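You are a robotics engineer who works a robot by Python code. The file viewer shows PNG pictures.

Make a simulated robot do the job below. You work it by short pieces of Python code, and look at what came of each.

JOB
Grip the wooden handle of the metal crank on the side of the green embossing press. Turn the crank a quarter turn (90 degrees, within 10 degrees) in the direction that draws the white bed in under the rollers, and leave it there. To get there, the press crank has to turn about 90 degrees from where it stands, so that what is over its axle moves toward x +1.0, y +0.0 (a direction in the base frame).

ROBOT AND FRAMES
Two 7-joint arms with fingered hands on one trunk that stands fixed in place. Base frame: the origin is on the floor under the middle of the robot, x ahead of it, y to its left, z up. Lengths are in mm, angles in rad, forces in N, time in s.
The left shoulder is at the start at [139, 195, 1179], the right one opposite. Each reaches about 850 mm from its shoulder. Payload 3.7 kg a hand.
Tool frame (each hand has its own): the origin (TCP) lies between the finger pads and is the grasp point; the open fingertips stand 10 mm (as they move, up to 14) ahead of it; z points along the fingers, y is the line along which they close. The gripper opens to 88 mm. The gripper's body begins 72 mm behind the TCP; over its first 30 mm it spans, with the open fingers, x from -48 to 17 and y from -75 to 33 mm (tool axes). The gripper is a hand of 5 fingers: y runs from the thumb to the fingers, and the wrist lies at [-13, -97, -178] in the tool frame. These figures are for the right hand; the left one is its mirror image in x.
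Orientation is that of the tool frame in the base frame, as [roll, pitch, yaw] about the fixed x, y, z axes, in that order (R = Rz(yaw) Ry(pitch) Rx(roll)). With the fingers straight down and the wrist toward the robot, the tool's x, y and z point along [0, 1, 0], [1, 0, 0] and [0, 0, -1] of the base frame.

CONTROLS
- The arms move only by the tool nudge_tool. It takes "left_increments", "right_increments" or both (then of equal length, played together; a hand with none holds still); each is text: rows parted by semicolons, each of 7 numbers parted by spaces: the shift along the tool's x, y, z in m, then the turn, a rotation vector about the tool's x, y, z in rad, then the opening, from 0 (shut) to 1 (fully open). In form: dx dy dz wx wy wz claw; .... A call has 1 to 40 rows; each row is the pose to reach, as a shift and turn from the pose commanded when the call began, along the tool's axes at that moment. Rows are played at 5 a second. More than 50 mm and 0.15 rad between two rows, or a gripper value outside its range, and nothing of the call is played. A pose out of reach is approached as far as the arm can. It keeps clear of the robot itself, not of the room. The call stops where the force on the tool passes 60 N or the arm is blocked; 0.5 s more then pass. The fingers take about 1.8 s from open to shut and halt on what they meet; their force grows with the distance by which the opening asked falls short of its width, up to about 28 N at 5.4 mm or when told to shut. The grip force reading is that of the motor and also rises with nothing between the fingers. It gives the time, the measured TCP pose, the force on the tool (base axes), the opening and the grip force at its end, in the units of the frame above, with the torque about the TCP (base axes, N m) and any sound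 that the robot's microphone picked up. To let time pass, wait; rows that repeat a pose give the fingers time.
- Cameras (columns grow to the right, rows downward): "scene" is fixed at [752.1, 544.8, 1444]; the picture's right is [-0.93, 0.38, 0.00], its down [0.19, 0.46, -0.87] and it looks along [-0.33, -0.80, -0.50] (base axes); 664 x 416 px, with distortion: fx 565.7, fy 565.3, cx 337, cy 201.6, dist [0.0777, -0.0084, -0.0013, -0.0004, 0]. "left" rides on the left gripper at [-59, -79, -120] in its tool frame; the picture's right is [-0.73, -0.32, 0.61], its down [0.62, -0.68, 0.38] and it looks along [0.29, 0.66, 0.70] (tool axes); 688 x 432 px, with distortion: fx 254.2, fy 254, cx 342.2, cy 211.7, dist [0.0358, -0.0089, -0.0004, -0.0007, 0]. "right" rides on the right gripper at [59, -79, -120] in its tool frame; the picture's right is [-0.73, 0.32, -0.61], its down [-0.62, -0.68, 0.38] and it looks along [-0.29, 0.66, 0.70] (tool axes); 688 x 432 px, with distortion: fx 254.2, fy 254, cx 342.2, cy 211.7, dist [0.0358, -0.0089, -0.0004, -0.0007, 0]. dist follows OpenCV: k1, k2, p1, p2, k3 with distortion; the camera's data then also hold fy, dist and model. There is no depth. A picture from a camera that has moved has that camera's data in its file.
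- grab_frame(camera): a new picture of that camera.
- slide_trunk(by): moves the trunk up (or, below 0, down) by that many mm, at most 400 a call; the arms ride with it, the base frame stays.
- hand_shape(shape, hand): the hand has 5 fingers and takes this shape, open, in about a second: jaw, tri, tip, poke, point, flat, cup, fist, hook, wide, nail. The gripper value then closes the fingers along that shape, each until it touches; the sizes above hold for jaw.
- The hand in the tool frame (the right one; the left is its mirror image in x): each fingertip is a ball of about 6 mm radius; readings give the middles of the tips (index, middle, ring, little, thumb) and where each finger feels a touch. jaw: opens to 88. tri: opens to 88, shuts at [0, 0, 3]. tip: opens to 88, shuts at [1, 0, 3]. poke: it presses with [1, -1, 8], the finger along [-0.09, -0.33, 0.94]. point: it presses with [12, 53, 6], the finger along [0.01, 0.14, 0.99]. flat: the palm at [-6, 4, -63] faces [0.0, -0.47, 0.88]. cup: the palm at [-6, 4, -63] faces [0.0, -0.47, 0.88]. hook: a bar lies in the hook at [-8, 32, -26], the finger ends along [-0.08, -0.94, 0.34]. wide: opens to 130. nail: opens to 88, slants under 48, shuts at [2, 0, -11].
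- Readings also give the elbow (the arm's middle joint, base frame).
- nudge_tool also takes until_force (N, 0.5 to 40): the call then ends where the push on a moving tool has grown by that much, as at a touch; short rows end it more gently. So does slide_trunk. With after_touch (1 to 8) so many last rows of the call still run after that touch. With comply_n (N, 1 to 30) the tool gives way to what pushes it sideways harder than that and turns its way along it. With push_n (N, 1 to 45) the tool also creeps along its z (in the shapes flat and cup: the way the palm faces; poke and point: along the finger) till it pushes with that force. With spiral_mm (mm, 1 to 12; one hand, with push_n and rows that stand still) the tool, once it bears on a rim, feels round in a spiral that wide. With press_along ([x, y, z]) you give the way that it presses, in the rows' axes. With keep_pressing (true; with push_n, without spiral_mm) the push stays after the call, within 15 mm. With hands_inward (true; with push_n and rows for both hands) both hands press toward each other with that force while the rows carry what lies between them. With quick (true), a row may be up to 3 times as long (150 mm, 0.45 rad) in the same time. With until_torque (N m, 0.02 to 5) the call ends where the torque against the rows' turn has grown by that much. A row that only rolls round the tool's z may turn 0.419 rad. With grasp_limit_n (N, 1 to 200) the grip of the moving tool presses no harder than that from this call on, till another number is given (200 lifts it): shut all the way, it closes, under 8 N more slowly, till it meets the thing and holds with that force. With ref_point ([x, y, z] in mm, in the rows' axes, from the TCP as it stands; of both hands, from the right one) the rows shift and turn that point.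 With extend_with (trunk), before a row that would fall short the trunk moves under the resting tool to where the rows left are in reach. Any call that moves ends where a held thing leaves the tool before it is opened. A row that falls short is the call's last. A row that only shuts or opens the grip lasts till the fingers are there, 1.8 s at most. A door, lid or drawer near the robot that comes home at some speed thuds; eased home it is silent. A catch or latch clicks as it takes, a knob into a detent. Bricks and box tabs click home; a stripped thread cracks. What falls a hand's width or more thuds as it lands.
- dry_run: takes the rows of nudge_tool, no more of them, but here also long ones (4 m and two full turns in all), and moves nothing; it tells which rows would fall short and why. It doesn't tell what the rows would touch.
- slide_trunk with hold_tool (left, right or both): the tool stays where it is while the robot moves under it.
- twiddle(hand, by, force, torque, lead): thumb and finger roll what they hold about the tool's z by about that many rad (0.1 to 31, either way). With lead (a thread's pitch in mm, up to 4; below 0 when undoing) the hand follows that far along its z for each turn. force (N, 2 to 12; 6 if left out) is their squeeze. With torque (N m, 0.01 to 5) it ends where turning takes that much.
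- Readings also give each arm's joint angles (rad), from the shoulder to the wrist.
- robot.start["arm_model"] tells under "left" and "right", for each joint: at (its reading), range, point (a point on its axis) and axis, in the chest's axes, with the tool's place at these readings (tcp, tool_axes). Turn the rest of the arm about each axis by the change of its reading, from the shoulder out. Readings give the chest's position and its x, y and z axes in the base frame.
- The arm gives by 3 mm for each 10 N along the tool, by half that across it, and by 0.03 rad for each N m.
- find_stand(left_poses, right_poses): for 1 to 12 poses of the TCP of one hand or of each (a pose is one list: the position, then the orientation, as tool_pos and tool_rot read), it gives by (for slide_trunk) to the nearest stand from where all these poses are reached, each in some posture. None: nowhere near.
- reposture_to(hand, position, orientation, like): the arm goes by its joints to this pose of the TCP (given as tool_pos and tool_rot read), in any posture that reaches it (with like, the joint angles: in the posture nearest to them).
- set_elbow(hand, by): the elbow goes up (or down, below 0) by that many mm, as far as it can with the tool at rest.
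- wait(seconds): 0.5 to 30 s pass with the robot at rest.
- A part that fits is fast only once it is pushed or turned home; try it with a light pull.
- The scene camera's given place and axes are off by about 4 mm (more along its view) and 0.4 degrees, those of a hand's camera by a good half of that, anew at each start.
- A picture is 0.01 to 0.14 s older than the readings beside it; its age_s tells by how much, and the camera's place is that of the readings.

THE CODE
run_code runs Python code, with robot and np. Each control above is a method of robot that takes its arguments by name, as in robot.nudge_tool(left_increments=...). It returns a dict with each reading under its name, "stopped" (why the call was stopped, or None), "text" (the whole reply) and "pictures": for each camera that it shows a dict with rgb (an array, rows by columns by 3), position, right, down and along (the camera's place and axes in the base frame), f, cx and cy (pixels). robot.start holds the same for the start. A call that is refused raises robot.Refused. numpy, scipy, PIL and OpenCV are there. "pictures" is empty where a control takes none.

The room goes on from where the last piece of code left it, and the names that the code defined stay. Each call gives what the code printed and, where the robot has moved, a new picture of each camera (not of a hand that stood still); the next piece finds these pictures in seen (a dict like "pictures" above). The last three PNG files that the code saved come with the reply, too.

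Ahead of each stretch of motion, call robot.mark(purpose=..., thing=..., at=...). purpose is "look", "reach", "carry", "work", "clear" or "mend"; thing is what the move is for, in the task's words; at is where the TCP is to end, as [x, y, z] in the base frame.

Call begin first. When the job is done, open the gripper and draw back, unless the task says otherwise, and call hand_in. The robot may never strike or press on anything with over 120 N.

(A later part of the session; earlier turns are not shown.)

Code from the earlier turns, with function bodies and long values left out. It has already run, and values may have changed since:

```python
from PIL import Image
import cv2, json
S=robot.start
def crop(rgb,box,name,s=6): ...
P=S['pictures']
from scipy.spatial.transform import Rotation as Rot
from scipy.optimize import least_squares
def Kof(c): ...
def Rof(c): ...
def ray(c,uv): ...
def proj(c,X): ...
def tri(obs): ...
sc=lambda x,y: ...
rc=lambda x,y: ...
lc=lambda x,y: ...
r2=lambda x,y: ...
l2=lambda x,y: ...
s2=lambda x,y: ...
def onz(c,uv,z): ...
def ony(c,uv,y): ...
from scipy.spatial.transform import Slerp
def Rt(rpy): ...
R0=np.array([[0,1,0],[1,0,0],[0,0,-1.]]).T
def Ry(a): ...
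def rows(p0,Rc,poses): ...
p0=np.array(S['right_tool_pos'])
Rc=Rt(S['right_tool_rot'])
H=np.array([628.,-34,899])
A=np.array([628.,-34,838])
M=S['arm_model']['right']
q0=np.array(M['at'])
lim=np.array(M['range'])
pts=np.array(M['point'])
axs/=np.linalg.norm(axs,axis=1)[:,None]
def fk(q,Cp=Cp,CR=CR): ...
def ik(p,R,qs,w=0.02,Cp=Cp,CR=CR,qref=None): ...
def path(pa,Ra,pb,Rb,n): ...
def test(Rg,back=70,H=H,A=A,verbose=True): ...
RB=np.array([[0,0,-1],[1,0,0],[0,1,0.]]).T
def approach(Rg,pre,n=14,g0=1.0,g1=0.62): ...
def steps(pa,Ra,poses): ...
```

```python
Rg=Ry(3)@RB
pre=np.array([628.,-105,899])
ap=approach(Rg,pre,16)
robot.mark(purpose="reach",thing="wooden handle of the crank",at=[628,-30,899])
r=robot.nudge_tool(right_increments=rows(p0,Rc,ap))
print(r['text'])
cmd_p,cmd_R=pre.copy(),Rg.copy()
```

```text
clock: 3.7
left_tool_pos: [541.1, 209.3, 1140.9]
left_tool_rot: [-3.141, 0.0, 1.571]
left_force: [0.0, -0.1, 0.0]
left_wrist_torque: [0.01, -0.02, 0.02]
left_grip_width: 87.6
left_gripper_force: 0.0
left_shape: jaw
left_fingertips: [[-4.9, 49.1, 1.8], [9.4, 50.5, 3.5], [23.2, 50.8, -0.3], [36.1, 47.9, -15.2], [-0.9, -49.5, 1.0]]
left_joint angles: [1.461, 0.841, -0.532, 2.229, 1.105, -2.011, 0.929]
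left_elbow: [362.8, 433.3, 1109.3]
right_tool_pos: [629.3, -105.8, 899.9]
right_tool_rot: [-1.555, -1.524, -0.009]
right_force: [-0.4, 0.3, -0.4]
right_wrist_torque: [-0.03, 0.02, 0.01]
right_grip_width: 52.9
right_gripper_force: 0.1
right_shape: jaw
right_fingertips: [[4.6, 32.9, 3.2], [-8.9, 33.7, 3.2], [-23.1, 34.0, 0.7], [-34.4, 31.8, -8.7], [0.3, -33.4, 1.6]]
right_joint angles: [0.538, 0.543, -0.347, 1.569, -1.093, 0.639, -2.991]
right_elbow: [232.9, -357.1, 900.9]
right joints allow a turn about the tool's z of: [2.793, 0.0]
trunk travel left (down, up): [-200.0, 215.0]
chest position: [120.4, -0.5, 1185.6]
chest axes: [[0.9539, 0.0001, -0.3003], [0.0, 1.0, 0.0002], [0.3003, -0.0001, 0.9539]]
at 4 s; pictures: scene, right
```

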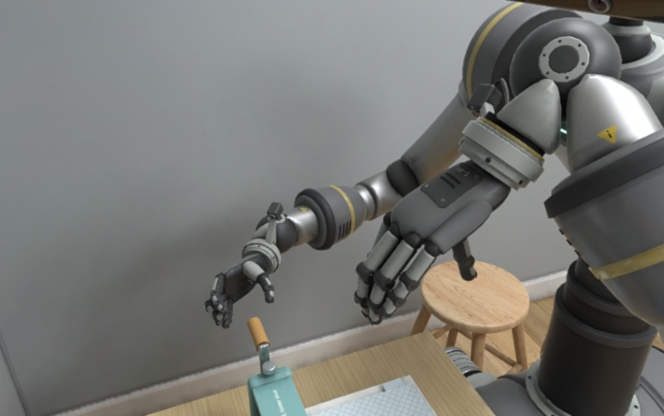

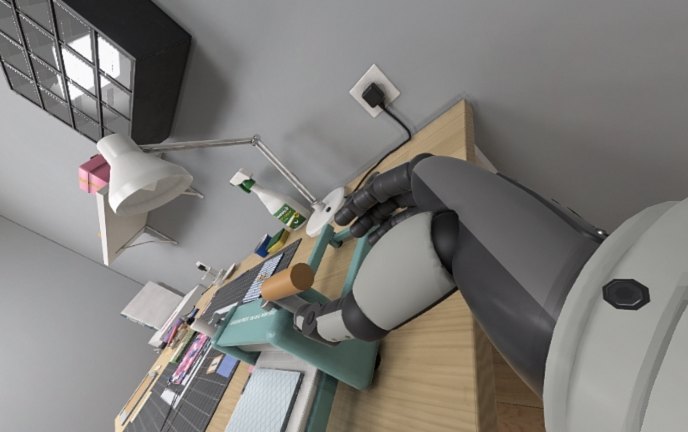

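```python
P1={k:dict(v) for k,v in seen.items()}
print({k:{a:b for a,b in v.items() if a!='rgb'} for k,v in P1.items()})
crop(P1['right']['rgb'],(240,245,380,365),'b.png',8)
crop(P1['scene']['rgb'],(190,240,310,400),'a.png',7)
for X in ([628,-63,899],[628,-12,899],[628,-14,838],[629,15,891]):
    print(X,(proj(P1['right'],X)+.5-[240,245])*8)
```

```text
{'scene': {'position': array([ 752.1,  544.8, 1444. ]), 'right': array([-0.93,  0.38,  0.  ]), 'down': array([ 0.19,  0.46, -0.87]), 'along': array([-0.33, -0.8 , -0.5 ]), 'f': 565.7, 'cx': 337.0, 'cy': 201.6, 'fy': 565.3, 'dist': array([ 0.08, -0.01, -0.  , -0.  ,  0.  ]), 'model': 'radial', 'age_s': 0.035}, 'right': {'position': array([ 554.4, -227.2,  962.3]), 'right': array([ 0.29, -0.6 , -0.74]), 'down': array([-0.71,  0.38, -0.59]), 'along': array([ 0.64,  0.7 , -0.32]), 'f': 254.2, 'cx': 342.2, 'cy': 211.7, 'fy': 254.0, 'dist': array([ 0.04, -0.01, -0.  , -0.  ,  0.  ]), 'model': 'radial', 'age_s': 0.039}, 'left': {'position': array([ 460.3,  151.3, 1260.9]), 'right': array([-0.32, -0.73, -0.61]), 'down': array([-0.68,  0.62, -0.38]), 'along': array([ 0.66,  0.29, -0.69]), 'f': 254.2, 'cx': 342.2, 'cy': 211.7, 'fy': 254.0, 'dist': array([ 0.04, -0.01, -0.  , -0.  ,  0.  ]), 'model': 'radial', 'age_s': 0.037}}
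[628, -63, 899] [[474.83 272.3 ]]
[628, -12, 899] [[240.88 368.72]]
[628, -14, 838] [[688.23 626.33]]
[629, 15, 891] [[207.44 433.39]]
at 4 s; pictures: b.png, a.png
```

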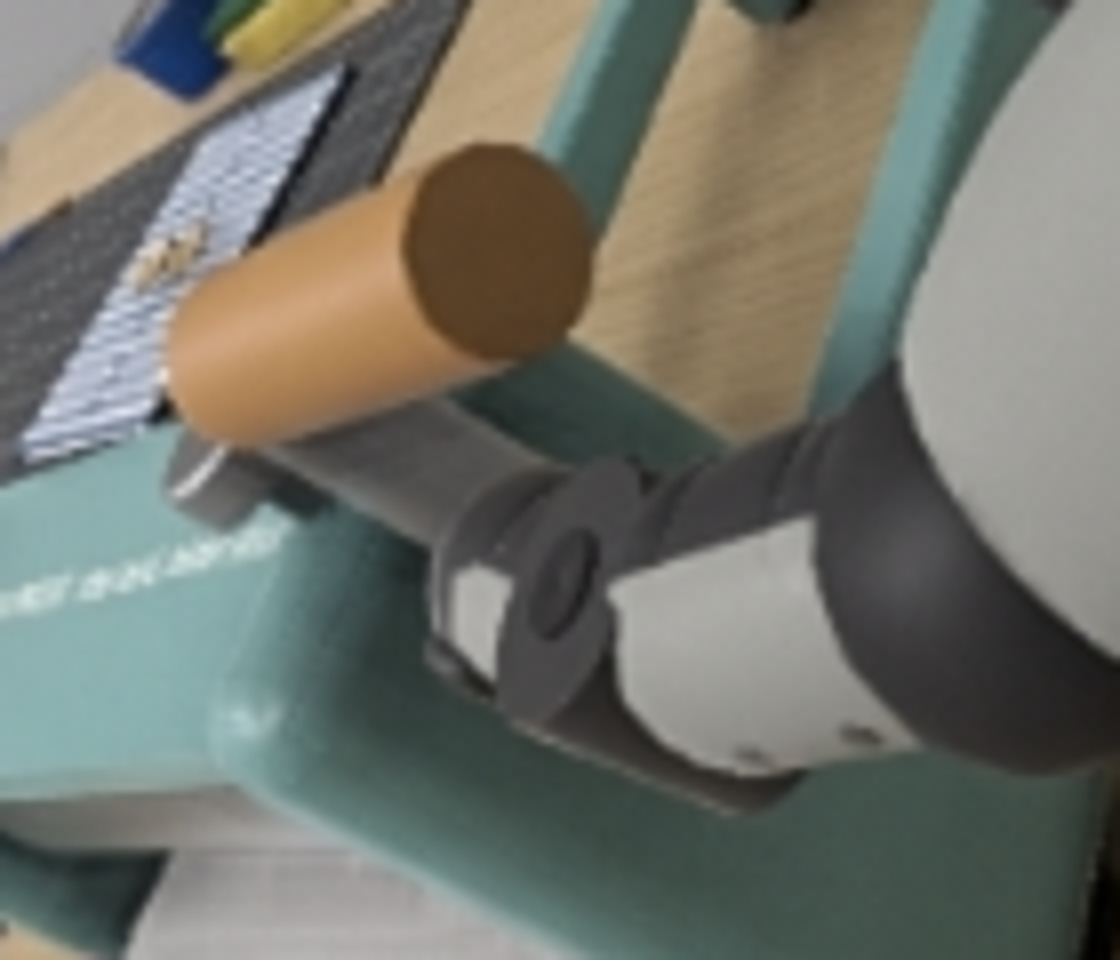

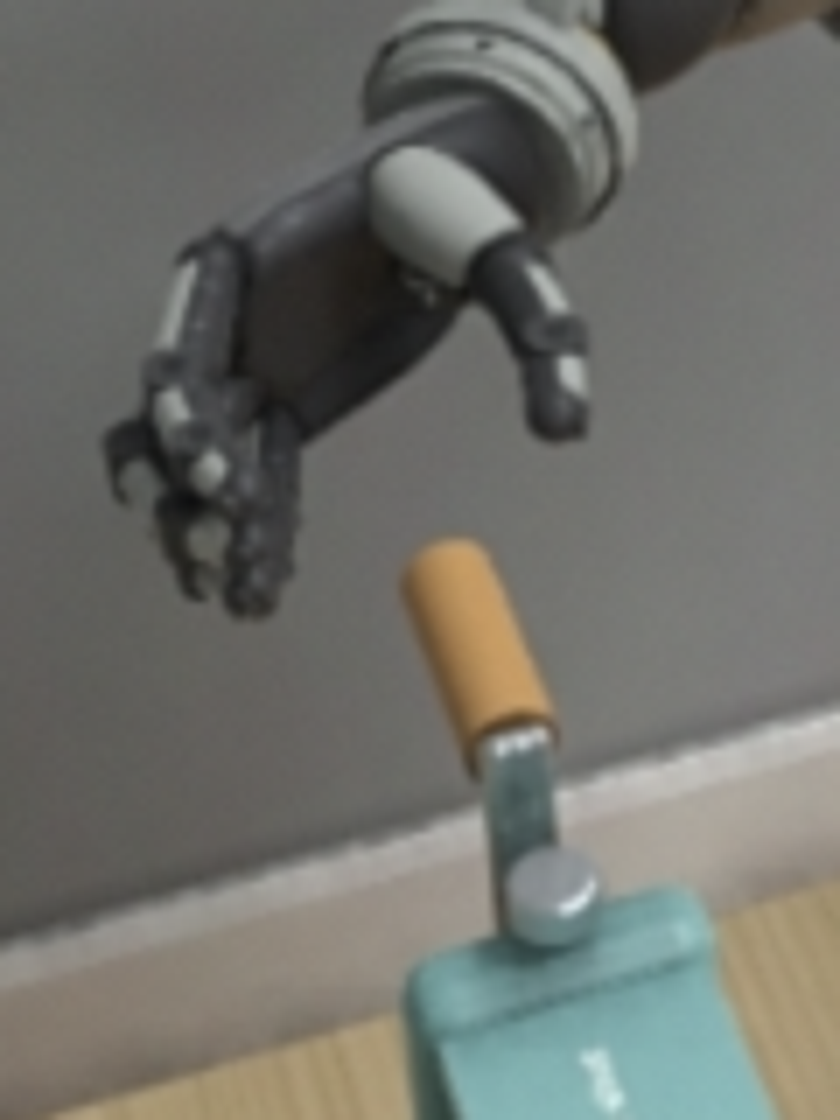

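```python
def grid(rgb,box,name,s=20):
    im=Image.fromarray(rgb).crop(box); im=im.resize((im.width*s,im.height*s),Image.LANCZOS)
    a=np.array(im).astype(float); a=255*(a/255)**0.8
    Image.fromarray(a.clip(0,255).astype('uint8')).save(name)
grid(P['right']['rgb'],(50,120,95,172),'a.png',20)
grid(P['left']['rgb'],(560,135,600,190),'b.png',20)
grid(P1['right']['rgb'],(255,258,325,325),'c.png',15)
```

```text
at 4 s; pictures: a.png, b.png, c.png
```

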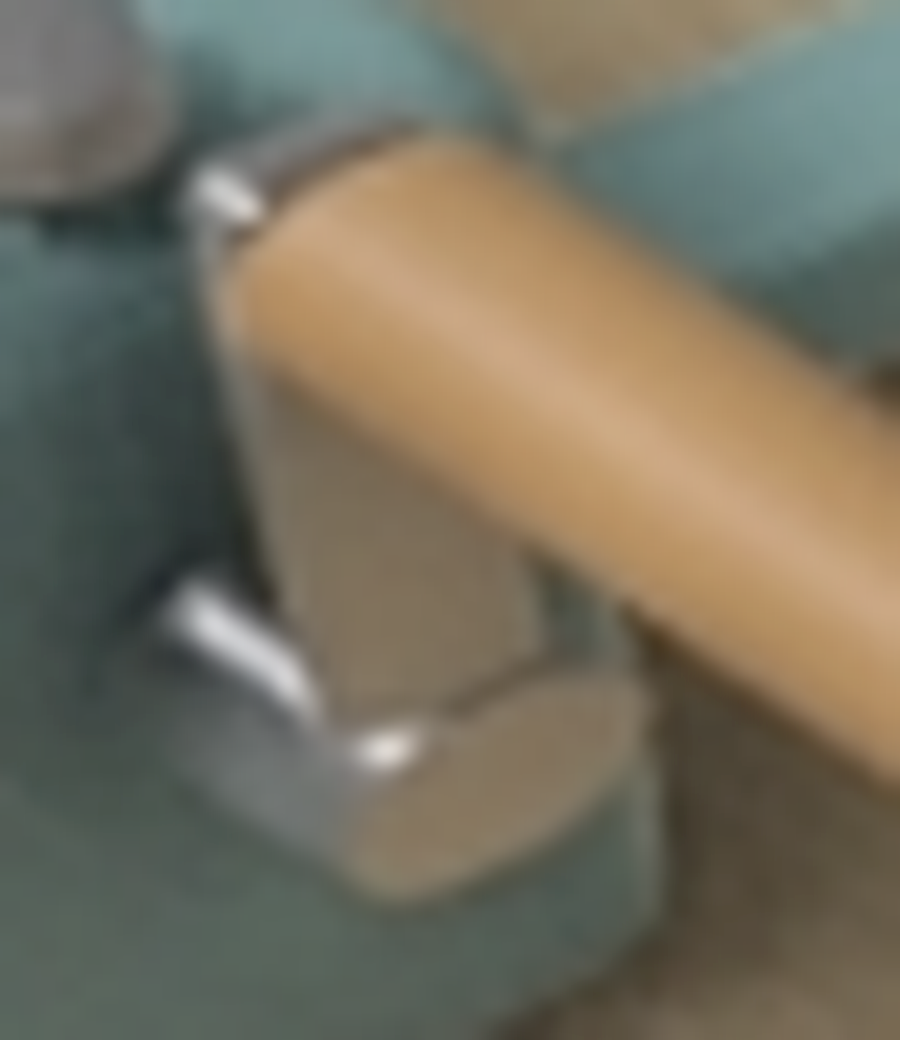

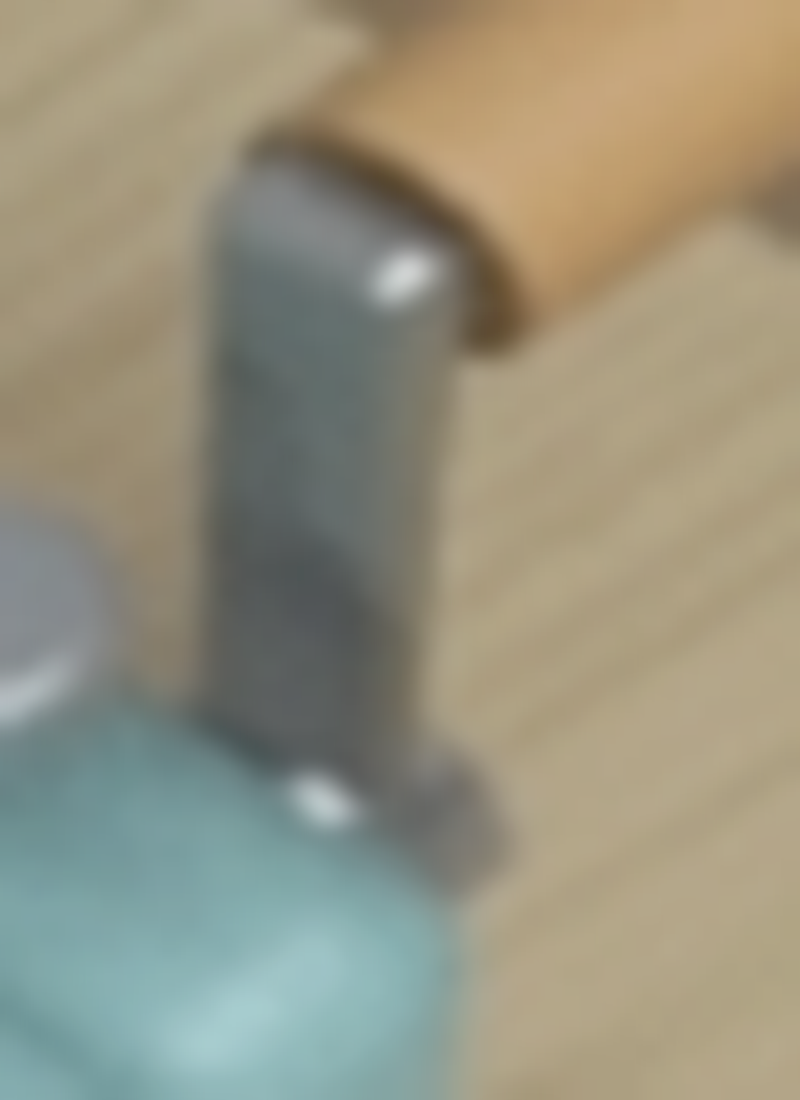

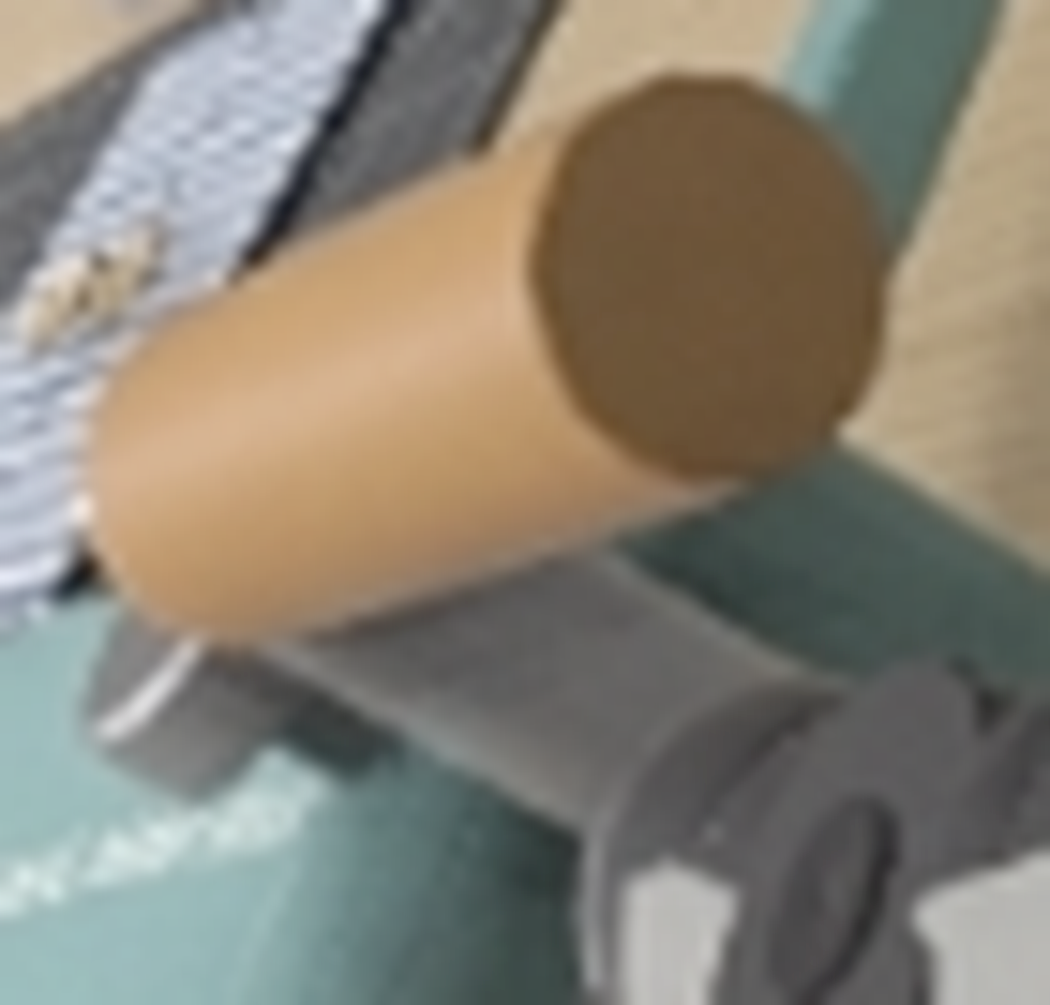

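```python
def adj(c,e):
    c=dict(c);R=Rof(c);u,_,vt=np.linalg.svd(R);R=u@vt
    c['position']=c['position']+R.T@e[3:];R=Rot.from_rotvec(e[:3]).as_matrix()@R
    c['right'],c['down'],c['along']=R;return c
def px(box,s,L): return np.array(L,float)/s+np.array(box)-.5
cams={'r0':(P['right'],0),'r1':(P1['right'],0),'l':(P['left'],1),'s':(P['scene'],2)}
E=[('r1','o',px((255,258),15,[(700,72),(800,110),(870,210),(886,300),(850,415),(760,474),(690,480),(590,420),(530,270),(560,160),(620,95)])),
('r1','i',px((255,258),15,[(85,460),(110,380),(110,560),(160,625),(225,648)])),
('r0','i',px((50,120),20,[(440,133),(350,162),(280,215),(232,280)])),
('r0','h',px((50,120),20,[(400,905),(350,870),(355,815),(480,715),(590,675),(642,700),(620,770),(500,865)])),
('r0','o',px((40,105),12,[(898,610),(870,590),(810,610),(752,690),(770,713),(850,682)])),
('l','i',px((560,135),20,[(280,125),(350,140),(450,205),(520,300),(495,355)])),
('l','h',px((560,135),20,[(470,755),(515,840)])),
('l','o',px((540,100),10,[(830,95),(900,125),(938,180)])),
('s','o',px((220,300),8,[(275,133),(235,152),(218,185),(310,142)])),
('s','i',px((220,300),8,[(350,335),(305,365),(385,340),(400,362)]))]
# arm side edges (outer face): side -1 toward the robot, +1 away
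AE=[('r1',1,px((255,258),15,[(610,548),(790,668)])),('r1',-1,px((255,258),15,[(310,662),(570,810)])),
    ('r0',1,px((50,120),20,[(525,545),(550,650)])),('r0',-1,px((50,120),20,[(262,420),(325,690)])),
    ('l',-1,px((560,135),20,[(452,380),(415,690)]))]
PT=[[('s',sc(392,528)[1]),('r0',rc(378,243)[1]),('l',lc(330,528)[1])],
    [('r0',r2(533,210)[1]),('l',l2(888,133)[1]),('r1',(464.5,98))],
    [('r0',r2(492,63)[1]),('l',l2(768,132)[1]),('r1',(372.5,94.5))],
    [('s',sc(440,720)[1]),('r0',rc(258,225)[1]),('l',lc(215,665)[1])]]
thumb=np.array(r['right_tool_pos'])+Rt(r['right_tool_rot'])@np.array(r['right_fingertips'][4])
th=np.linspace(0,2*np.pi,361)
def circ(x,y,z,rad,yaw=0): return np.c_[x+rad*np.cos(th)+yaw*(y+15),np.full_like(th,y),z+rad*np.sin(th)]
def sd(poly,U):
    a=poly[:-1];b=poly[1:];out=[]
    for u in U:
        d=b-a;t=np.clip(((u-a)*d).sum(1)/(d*d).sum(1),0,1);v=u-(a+t[:,None]*d);k=np.argmin((v*v).sum(1))
        out.append(np.linalg.norm(v[k])*np.sign(d[k,0]*v[k,1]-d[k,1]*v[k,0]))
    return np.array(out)
def res(x):
    hx,hz,yo,yi,rr,ax,az,yh,rh,ya,w,yaw=x[:12];e=x[12:30].reshape(3,6);X=x[30:].reshape(-1,3)
    C={k:adj(c,e[i]) for k,(c,i) in cams.items()}
    G={'o':circ(hx,yo,hz,rr,yaw),'i':circ(hx,yi,hz,rr,yaw),'h':circ(ax,yh,az,rh,yaw)}
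    o=[sd(proj(C[k],G[g]),U)/0.35 for k,g,U in E]
    for k,s_,U in AE:
        L=np.array([[ax+s_*w,ya,az],[hx+s_*w,ya,hz]]);L=L[0]+np.linspace(-.3,1.3,20)[:,None]*(L[1]-L[0])
        o.append(sd(proj(C[k],L),U)/0.6)
    for Xi,ob in zip(X,PT):
        for k,uv in ob:o.append((proj(C[k],Xi)[0]-uv)/0.7)
    o.append((proj(C['s'],thumb)[0]-px((190,240),7,(557,412)))/1.0)
    o+= [e[0,:3]/.004,e[0,3:]/2,e[1,:3]/.004,e[1,3:]/2,e[2,:3]/.006,e[2,3:]/4,[yaw/.01,(X[0,0]-ax)/.7,(ya-yi-.5)/1.5]]
    return np.concatenate(o)
x0=np.r_[628,899,-63,-12,9.5,628,838,-14,12,-11,7,0,np.zeros(18),629,15,891,1101,-92,760,1103,33,890,629,38,870]
s=least_squares(res,x0,x_scale='jac')
cov=np.linalg.inv(s.jac.T@s.jac)
for n,v,sg in zip('hx hz yo yi rr ax az yh rh ya w yaw'.split(),s.x,np.sqrt(np.diag(cov))):print(n,'%.3f +- %.2f'%(v,sg))
print('radius',s.x[1]-s.x[6],np.sqrt(cov[1,1]+cov[6,6]-2*cov[1,6]),'cost',2*s.cost,len(s.fun))
print(s.x[12:30].reshape(3,6)*[1000,1000,1000,1,1,1],s.x[30:].reshape(-1,3))
fit=s.x.copy()
```

```text
hx 629.208 +- 1.09
hz 896.638 +- 1.14
yo -66.632 +- 0.85
yi -15.087 +- 0.85
rr 9.307 +- 0.10
ax 629.017 +- 1.15
az 830.378 +- 1.58
yh -16.301 +- 0.93
rh 10.897 +- 0.23
ya -13.251 +- 0.94
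w 6.906 +- 0.21
yaw 0.001 +- 0.00
radius 66.25975492926489 0.7407882339130175 cost 42.913456345256 109
[[ 3.85 -3.63 -0.61  0.57  1.74  4.21]
 [ 1.3  -0.35  0.62  0.38  0.11 -0.17]
 [ 0.76  0.88  4.4   0.24 -2.04  3.71]] [[ 629.34   11.87  888.66]
 [1117.79  -98.46  745.56]
 [1117.64   30.87  879.67]
 [ 629.63   34.25  867.17]]
at 4 s; pictures: none, as the robot has not moved
```

```python
pm=np.array(r['right_tool_pos']);Rm=Rt(r['right_tool_rot'])
G=np.array([629.2,-35,898.2])
poses=[]
for s_,g in ((.2,.6),(.5,.56),(.8,.5),(.96,.44),(1,.38)):
    poses.append((pm+(G-pm)*s_,Rg if s_>.4 else Rm,g))
poses+=[(G,Rg,0.0)]
robot.mark(purpose="reach",thing="wooden handle of the crank",at=G.tolist())
r=robot.nudge_tool(right_increments=rows(pm,Rm,poses))
print(r['text'])
```

```text
clock: 6.0
left_tool_pos: [541.1, 209.6, 1140.5]
left_tool_rot: [-3.141, 0.0, 1.571]
left_force: [-0.2, -0.2, -0.3]
left_wrist_torque: [0.0, 0.02, -0.01]
left_grip_width: 87.6
left_gripper_force: 0.2
left_shape: jaw
left_fingertips: [[-4.9, 49.1, 1.8], [9.4, 50.5, 3.5], [23.2, 50.8, -0.3], [36.1, 47.9, -15.2], [-0.9, -49.5, 1.0]]
left_joint angles: [1.459, 0.841, -0.534, 2.229, 1.105, -2.011, 0.929]
left_elbow: [360.3, 430.2, 1109.4]
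right_tool_pos: [630.9, -33.8, 899.0]
right_tool_rot: [-1.492, -1.516, -0.086]
right_force: [1.7, 1.7, 3.9]
right_wrist_torque: [-0.01, -0.08, -0.06]
right_grip_width: 17.7
right_gripper_force: 28.0
right_shape: jaw
right_fingertips: [[2.3, 16.3, 3.0], [-10.0, 14.0, 2.1], [-22.5, 12.1, 0.0], [-35.9, 14.6, -10.2], [0.2, -8.1, 0.0]]
right_touch: [[1.1, 12.8, 2.2], [-7.3, 11.3, 2.0], -, -, [-0.2, -5.7, -0.6]]
right_joint angles: [0.586, 0.469, -0.494, 1.607, -1.236, 0.473, -2.88]
right_elbow: [249.2, -333.9, 896.7]
right joints allow a turn about the tool's z of: [2.967, 0.0]
trunk travel left (down, up): [-200.0, 215.0]
chest position: [120.3, -0.1, 1185.7]
chest axes: [[0.954, 0.0, -0.3], [0.0, 1.0, -0.0001], [0.3, 0.0001, 0.954]]
at 6 s; pictures: scene, right
```

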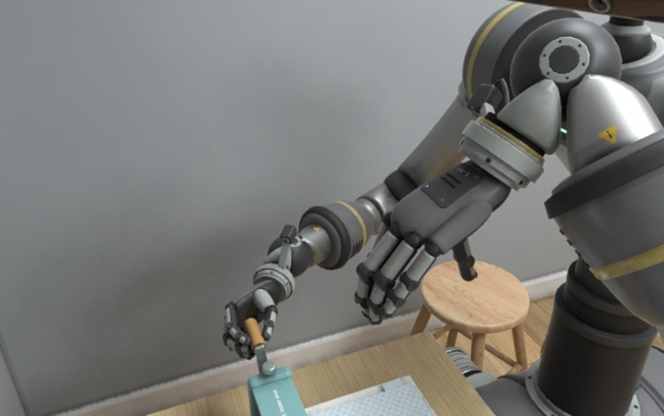

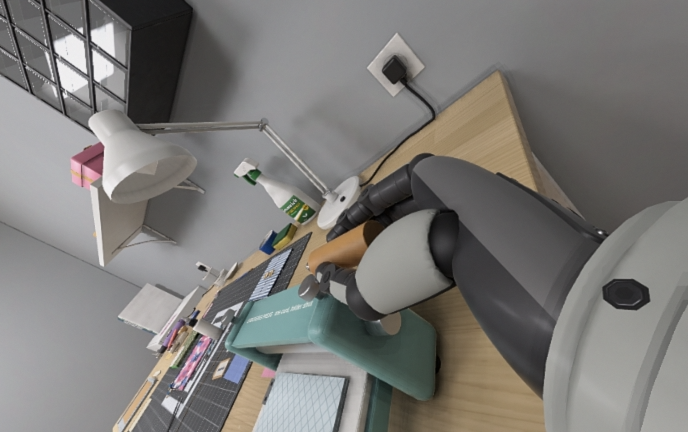

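```python
P2={k:dict(v) for k,v in seen.items()}
def over(c,e,curves,box,name,s=10):
    im=Image.fromarray(c['rgb']).crop(box); im=np.array(im.resize((im.width*s,im.height*s),Image.LANCZOS))
    for cu in curves:
        uv=(proj(adj(c,e),cu)+.5-box[:2])*s
        cv2.polylines(im,[uv.round().astype(np.int32)],False,(255,0,0),1,cv2.LINE_AA)
    Image.fromarray(im).save(name)
hx,hz,yo,yi,rr,ax,az,yh,rh,ya,w,yaw=fit[:12];ee=fit[12:30].reshape(3,6)
cur=[circ(hx,yo,hz,rr),circ(hx,yi,hz,rr),circ(ax,yh,az,rh)]
over(P2['right'],ee[0],cur,(295,210,415,345),'a.png',8)
over(P2['scene'],ee[2],cur,(225,300,300,385),'b.png',11)
pm=np.array(r['right_tool_pos']);Rm=Rt(r['right_tool_rot'])
print(pm+Rm@np.array([-1.2,3.3,0]),Rot.from_matrix(Rm@Rg.T).as_rotvec()*57.3)
```

```text
[634.13 -33.82 897.62] [ 0.25  0.13 -0.42]
at 6 s; pictures: a.png, b.png
```

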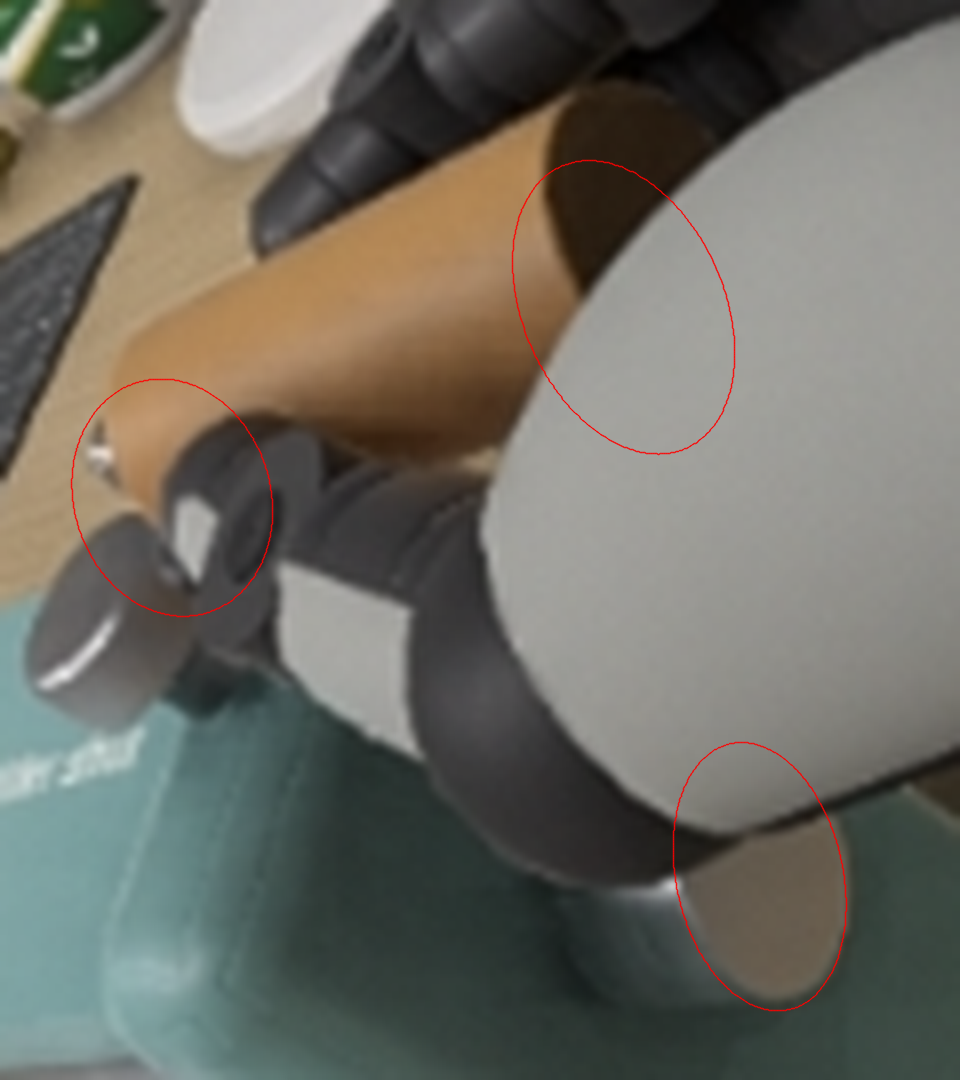

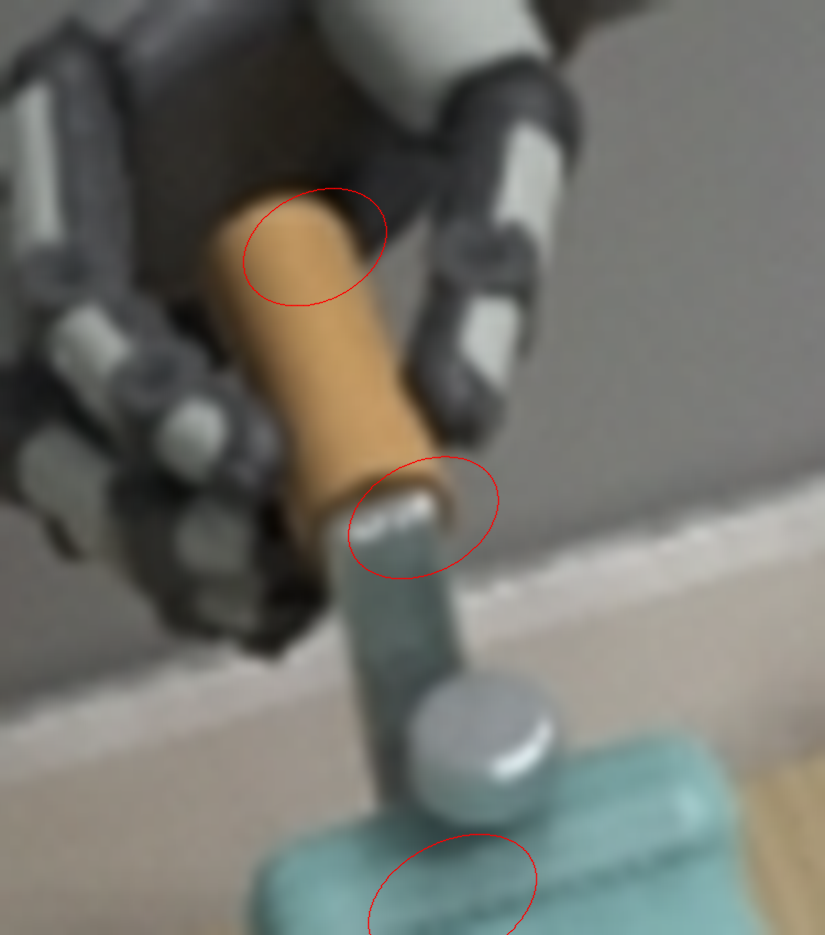

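```python
cams['r2']=(P2['right'],0)
E.append(('r2','h',px((295,210),8,[(685,900),(715,965),(775,1000),(825,970),(848,890),(838,825)])))
E2=[('r2','o',px((295,210),8,[(548,160),(575,95),(625,82),(690,112),(558,235),(580,288)])),
    ('r2','i',px((295,210),8,[(108,385),(130,335),(115,455),(145,510)])),
    ('s','o',px((225,300),11,[(290,188),(240,205),(210,245),(330,202)])),
    ('s','i',px((225,300),11,[(395,472),(345,492),(435,480),(455,510)]))]
def res2(x):
    o=[res(x[:-1])];a=x[-1]
    hx,hz,yo,yi,rr,ax,az,yh,rh,ya,w,yaw=x[:12];e=x[12:30].reshape(3,6)
    h=np.array([ax,0,az])+Ry(a)@np.array([hx-ax,0,hz-az])
    G_={'o':circ(h[0],yo,h[2],rr,yaw),'i':circ(h[0],yi,h[2],rr,yaw)}
    for k,g,U in E2:o.append(sd(proj(adj(cams[k][0],e[cams[k][1]]),G_[g]),U)/.5)
    return np.concatenate(o)
s=least_squares(res2,np.r_[fit,4.],x_scale='jac')
print(s.x[:12],s.x[-1],'radius',s.x[1]-s.x[6],2*s.cost,len(s.fun))
fit2=s.x.copy()
hx,hz,yo,yi,rr,ax,az=fit2[:7];a0=fit2[-1]
Hn=np.array([ax,0,az])+Ry(a0)@np.array([hx-ax,0,hz-az]);print('handle now',Hn,'in tool',Rm.T@(Hn+[0,pm[1],0]-pm))
Ax=np.array([ax,pm[1],az+0.5])
poses=[(Ax+Ry(a)@(pm-Ax),Ry(a)@Rm,0) for a in np.linspace(0,90-a0,13)[1:]]
print(robot.dry_run(right_increments=rows(pm,Rm,poses))['text'])
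```

```text
[629.03 897.98 -66.49 -15.03   9.22 629.05 832.99 -16.32  10.73 -13.23   6.85   0.  ] 5.313614219547566 radius 64.9910053517433 68.00225006811884 133
handle now [635.05   0.   897.71] in tool [-1.06  4.21  0.02]
every row is in reach
right fingertips at the last pose, as now bent (base frame): [[696.0, -31.0, 821.0], [684.0, -32.0, 822.0], [671.0, -34.0, 824.0], [658.0, -44.0, 821.0], [694.0, -34.0, 846.0]]
at 6 s; pictures: scene
```

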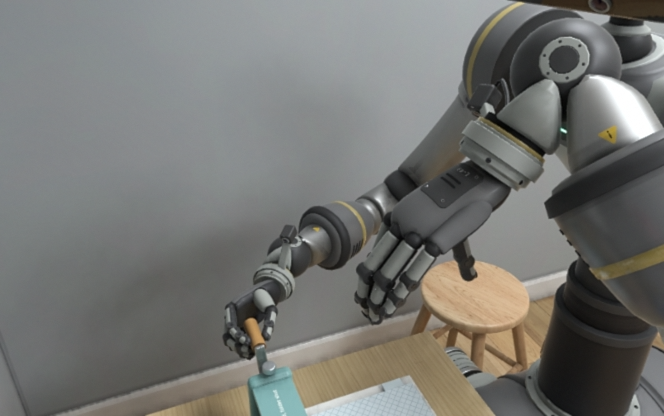

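```python
Ax=np.array([ax,pm[1],az])
u=np.linspace(0,1,19)[1:];sv=0.6*u+0.4*(3*u*u-2*u**3)
poses=[(Ax+Ry(a)@(pm-Ax),Ry(a)@Rm,0) for a in sv*(90-a0)]
pg,Rgm=pm.copy(),Rm.copy()
robot.mark(purpose="work",thing="press crank",at=poses[-1][0].round(1).tolist())
r=robot.nudge_tool(right_increments=rows(pm,Rm,poses),until_force=25)
print(r['text']);print('aim',poses[-1][0])
pm=np.array(r['right_tool_pos']);Rm=Rt(r['right_tool_rot'])
print(Rot.from_matrix(Rm@Rgm.T).as_rotvec()*57.3)
```

```text
clock: 10.4
left_tool_pos: [540.8, 209.4, 1139.9]
left_tool_rot: [-3.141, 0.0, 1.571]
left_force: [-0.1, 0.1, -0.1]
left_wrist_torque: [0.01, -0.02, -0.03]
left_grip_width: 87.6
left_gripper_force: 0.1
left_shape: jaw
left_fingertips: [[-4.9, 49.1, 1.8], [9.4, 50.5, 3.5], [23.2, 50.8, -0.3], [36.1, 47.9, -15.2], [-0.9, -49.5, 1.0]]
left_joint angles: [1.459, 0.841, -0.532, 2.229, 1.105, -2.011, 0.929]
left_elbow: [360.3, 430.2, 1109.4]
right_tool_pos: [696.8, -34.8, 834.7]
right_tool_rot: [-1.585, -0.037, -0.006]
right_force: [10.7, 2.7, -0.1]
right_wrist_torque: [-0.01, -0.16, -0.04]
right_grip_width: 10.5
right_gripper_force: 28.2
right_shape: jaw
right_fingertips: [[6.8, 12.4, 3.7], [-10.5, 15.4, 2.6], [-22.6, 6.8, -0.4], [-36.1, 8.0, -10.0], [0.8, -6.9, 1.3]]
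right_touch: [[5.4, 9.6, 3.0], [-8.2, 12.5, 4.4], -, -, [0.5, -4.5, 0.5]]
right_joint angles: [1.201, 0.435, -0.997, 0.988, -1.299, 1.122, -1.447]
right_elbow: [393.9, -313.1, 994.9]
right joints allow a turn about the tool's z of: [0.524, -1.222]
trunk travel left (down, up): [-200.0, 215.0]
chest position: [121.3, 0.5, 1184.4]
chest axes: [[0.9535, -0.0002, -0.3014], [0.0, 1.0, -0.0004], [0.3014, 0.0003, 0.9535]]
aim [694.94 -33.8  837.26]
[-0.27 84.76 -0.38]
at 10 s; pictures: scene, right
```

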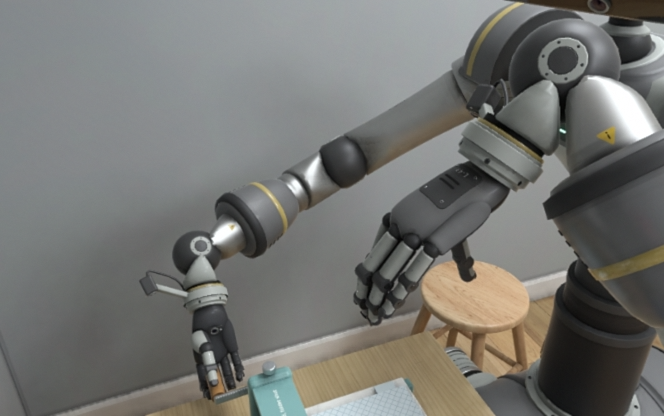

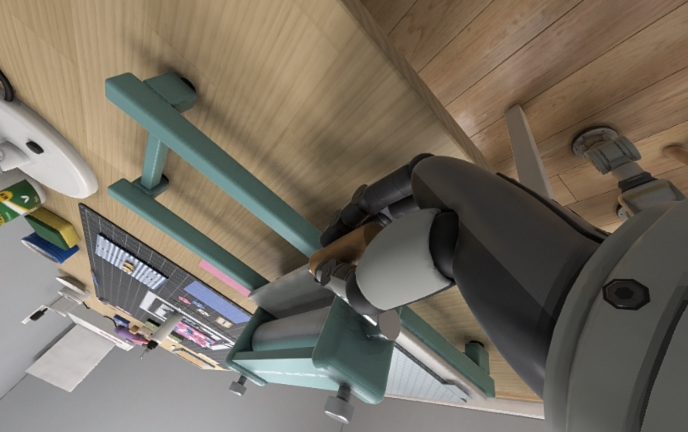

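```python
P3={k:dict(v) for k,v in seen.items()}
hx,hz,yo,yi,rr,ax,az,yh,rh,ya,w,yaw=fit2[:12];ee=fit2[12:30].reshape(3,6)
def model(a):
    h=np.array([ax,0,az])+Ry(a)@np.array([hx-ax,0,hz-az])
    return [circ(h[0],yo,h[2],rr),circ(h[0],yi,h[2],rr),circ(ax,yh,az,rh)]
over(P3['right'],ee[0],model(90),(295,210,415,345),'a.png',8)
over(P3['scene'],ee[2],model(90),(190,345,300,416),'b.png',9)
L=robot.grab_frame(camera='left')['pictures']['left']
over(L,ee[1],model(90),(480,90,660,250),'c.png',6)
```

```text
at 10 s; pictures: a.png, b.png, c.png
```

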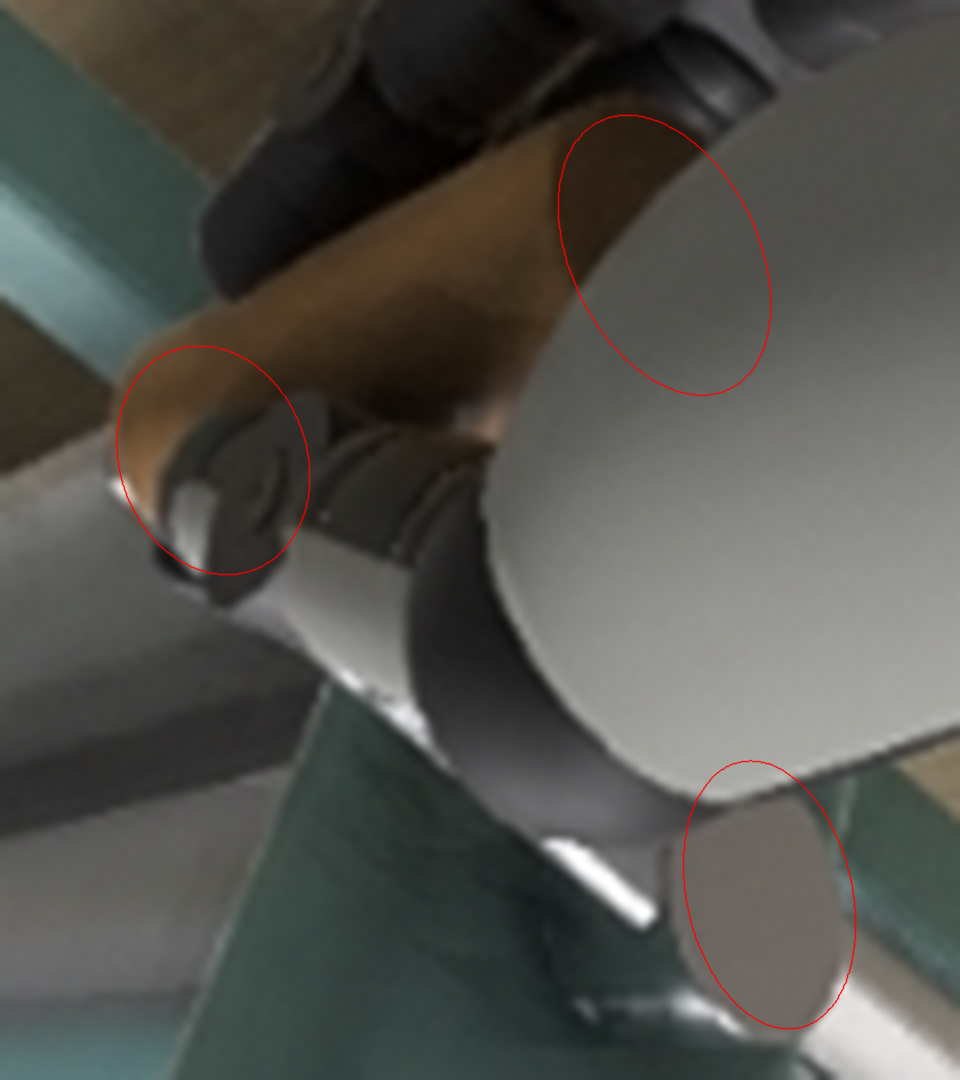

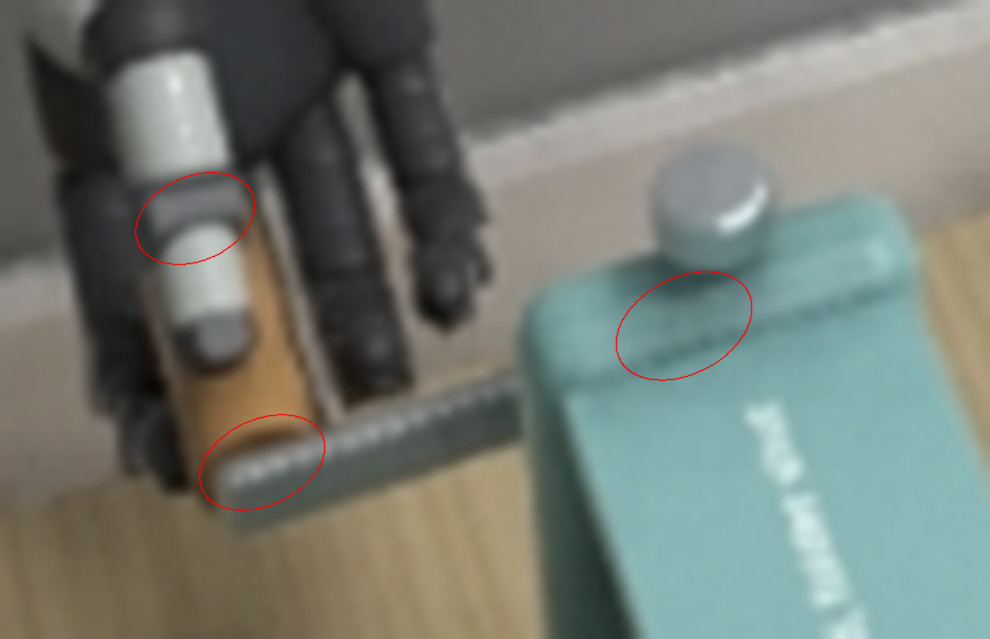

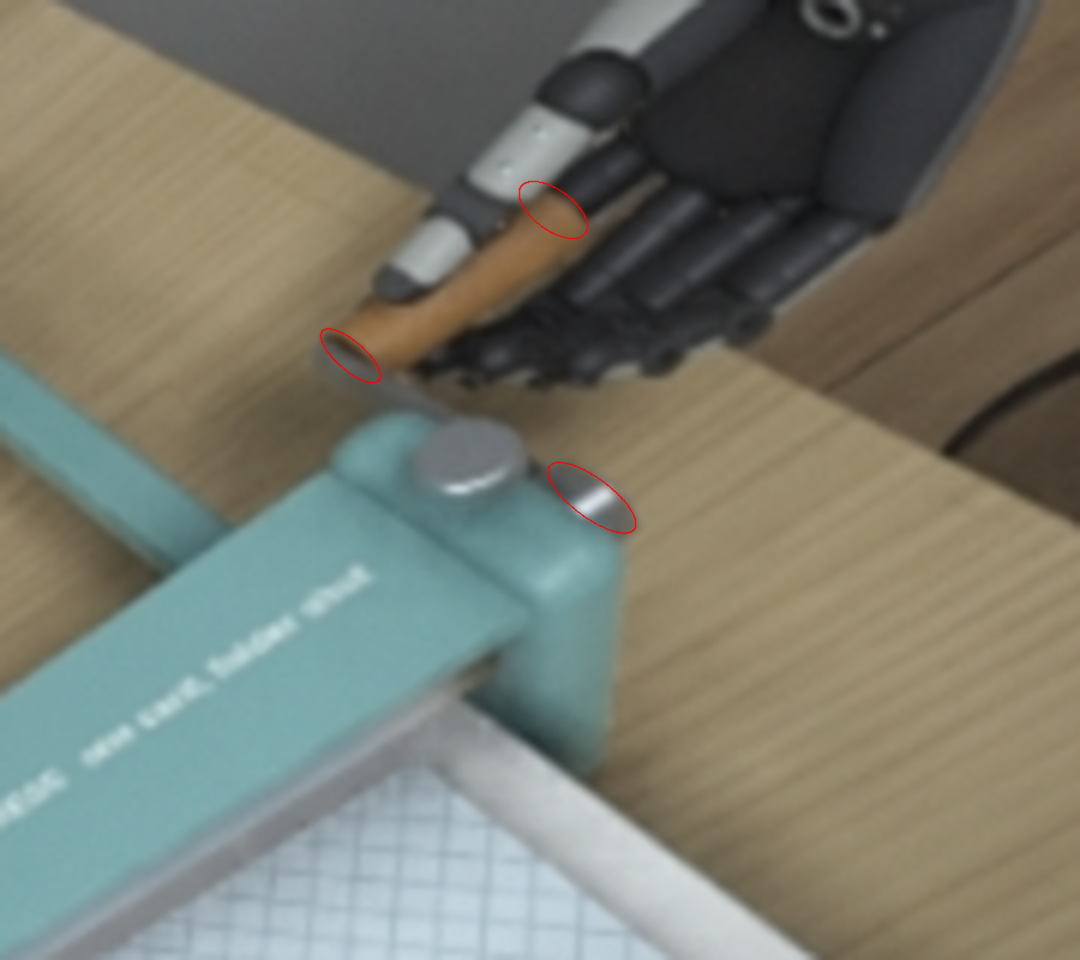

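```python
offs=[((0,0,0),.5),((0,-12,0),.55),((0,-36,0),.6),((-2,-62,2),.66),((-10,-88,14),.8),((-22,-106,34),.92),((-30,-114,48),1.)]
poses=[(pm+np.array(o,float),Rm,g) for o,g in offs]
txt=rows(pm,Rm,poses)
print(robot.dry_run(right_increments=txt)['text'])
robot.mark(purpose="clear",thing="wooden handle of the crank",at=poses[-1][0].round(1).tolist())
r=robot.nudge_tool(right_increments=txt)
print(r['text'])
```

```text
every row is in reach
right fingertips at the last pose, as now bent (base frame): [[672.0, -146.0, 872.0], [655.0, -146.0, 869.0], [642.0, -149.0, 876.0], [629.0, -159.0, 875.0], [665.0, -147.0, 892.0]]
clock: 13.6
left_tool_pos: [541.5, 209.9, 1139.5]
left_tool_rot: [-3.141, 0.0, 1.571]
left_force: [0.5, 0.0, 0.1]
left_wrist_torque: [-0.03, 0.01, 0.04]
left_grip_width: 87.6
left_gripper_force: 0.1
left_shape: jaw
left_fingertips: [[-4.9, 49.1, 1.8], [9.4, 50.5, 3.5], [23.2, 50.8, -0.3], [36.1, 47.9, -15.2], [-0.9, -49.5, 1.0]]
left_joint angles: [1.459, 0.841, -0.534, 2.229, 1.105, -2.011, 0.929]
left_elbow: [360.3, 430.2, 1109.4]
right_tool_pos: [661.9, -147.7, 882.9]
right_tool_rot: [-1.584, -0.032, -0.004]
right_force: [1.0, 0.4, -0.7]
right_wrist_torque: [0.01, 0.01, -0.01]
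right_grip_width: 81.9
right_gripper_force: 0.0
right_shape: jaw
right_fingertips: [[4.5, 47.5, 2.6], [-8.6, 47.8, 3.8], [-23.4, 49.9, 0.2], [-36.8, 46.8, -15.8], [0.3, -48.5, 1.7]]
right_joint angles: [1.155, 0.724, -0.915, 1.208, -1.201, 1.251, -1.445]
right_elbow: [351.6, -398.2, 1019.2]
right joints allow a turn about the tool's z of: [0.873, -1.396]
trunk travel left (down, up): [-200.0, 216.0]
chest position: [119.9, -0.4, 1185.7]
chest axes: [[0.9538, 0.0, -0.3005], [0.0, 1.0, 0.0], [0.3005, 0.0, 0.9538]]
at 14 s; pictures: scene, right
```

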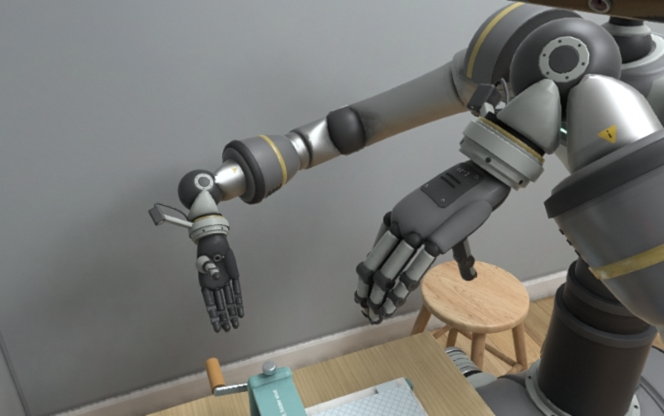

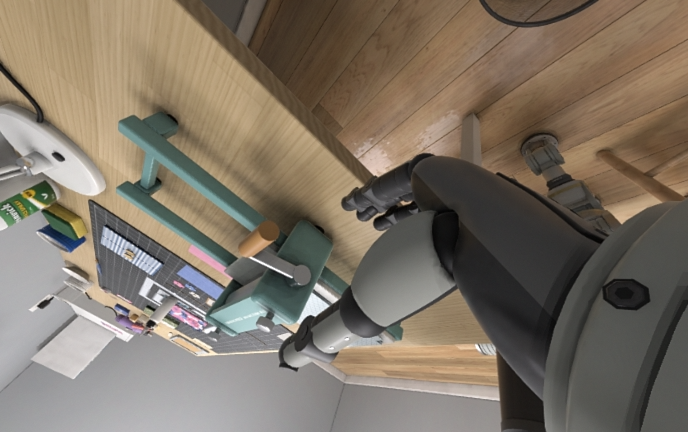

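```python
P4={k:dict(v) for k,v in seen.items()}
over(P4['right'],ee[0],model(90),(225,205,335,300),'a.png',9)
over(P4['scene'],ee[2],model(90),(190,345,300,416),'b.png',9)
L=robot.grab_frame(camera='left')['pictures']['left']
over(L,ee[1],model(90),(480,90,660,250),'c.png',6)
```

```text
at 14 s; pictures: a.png, b.png, c.png
```

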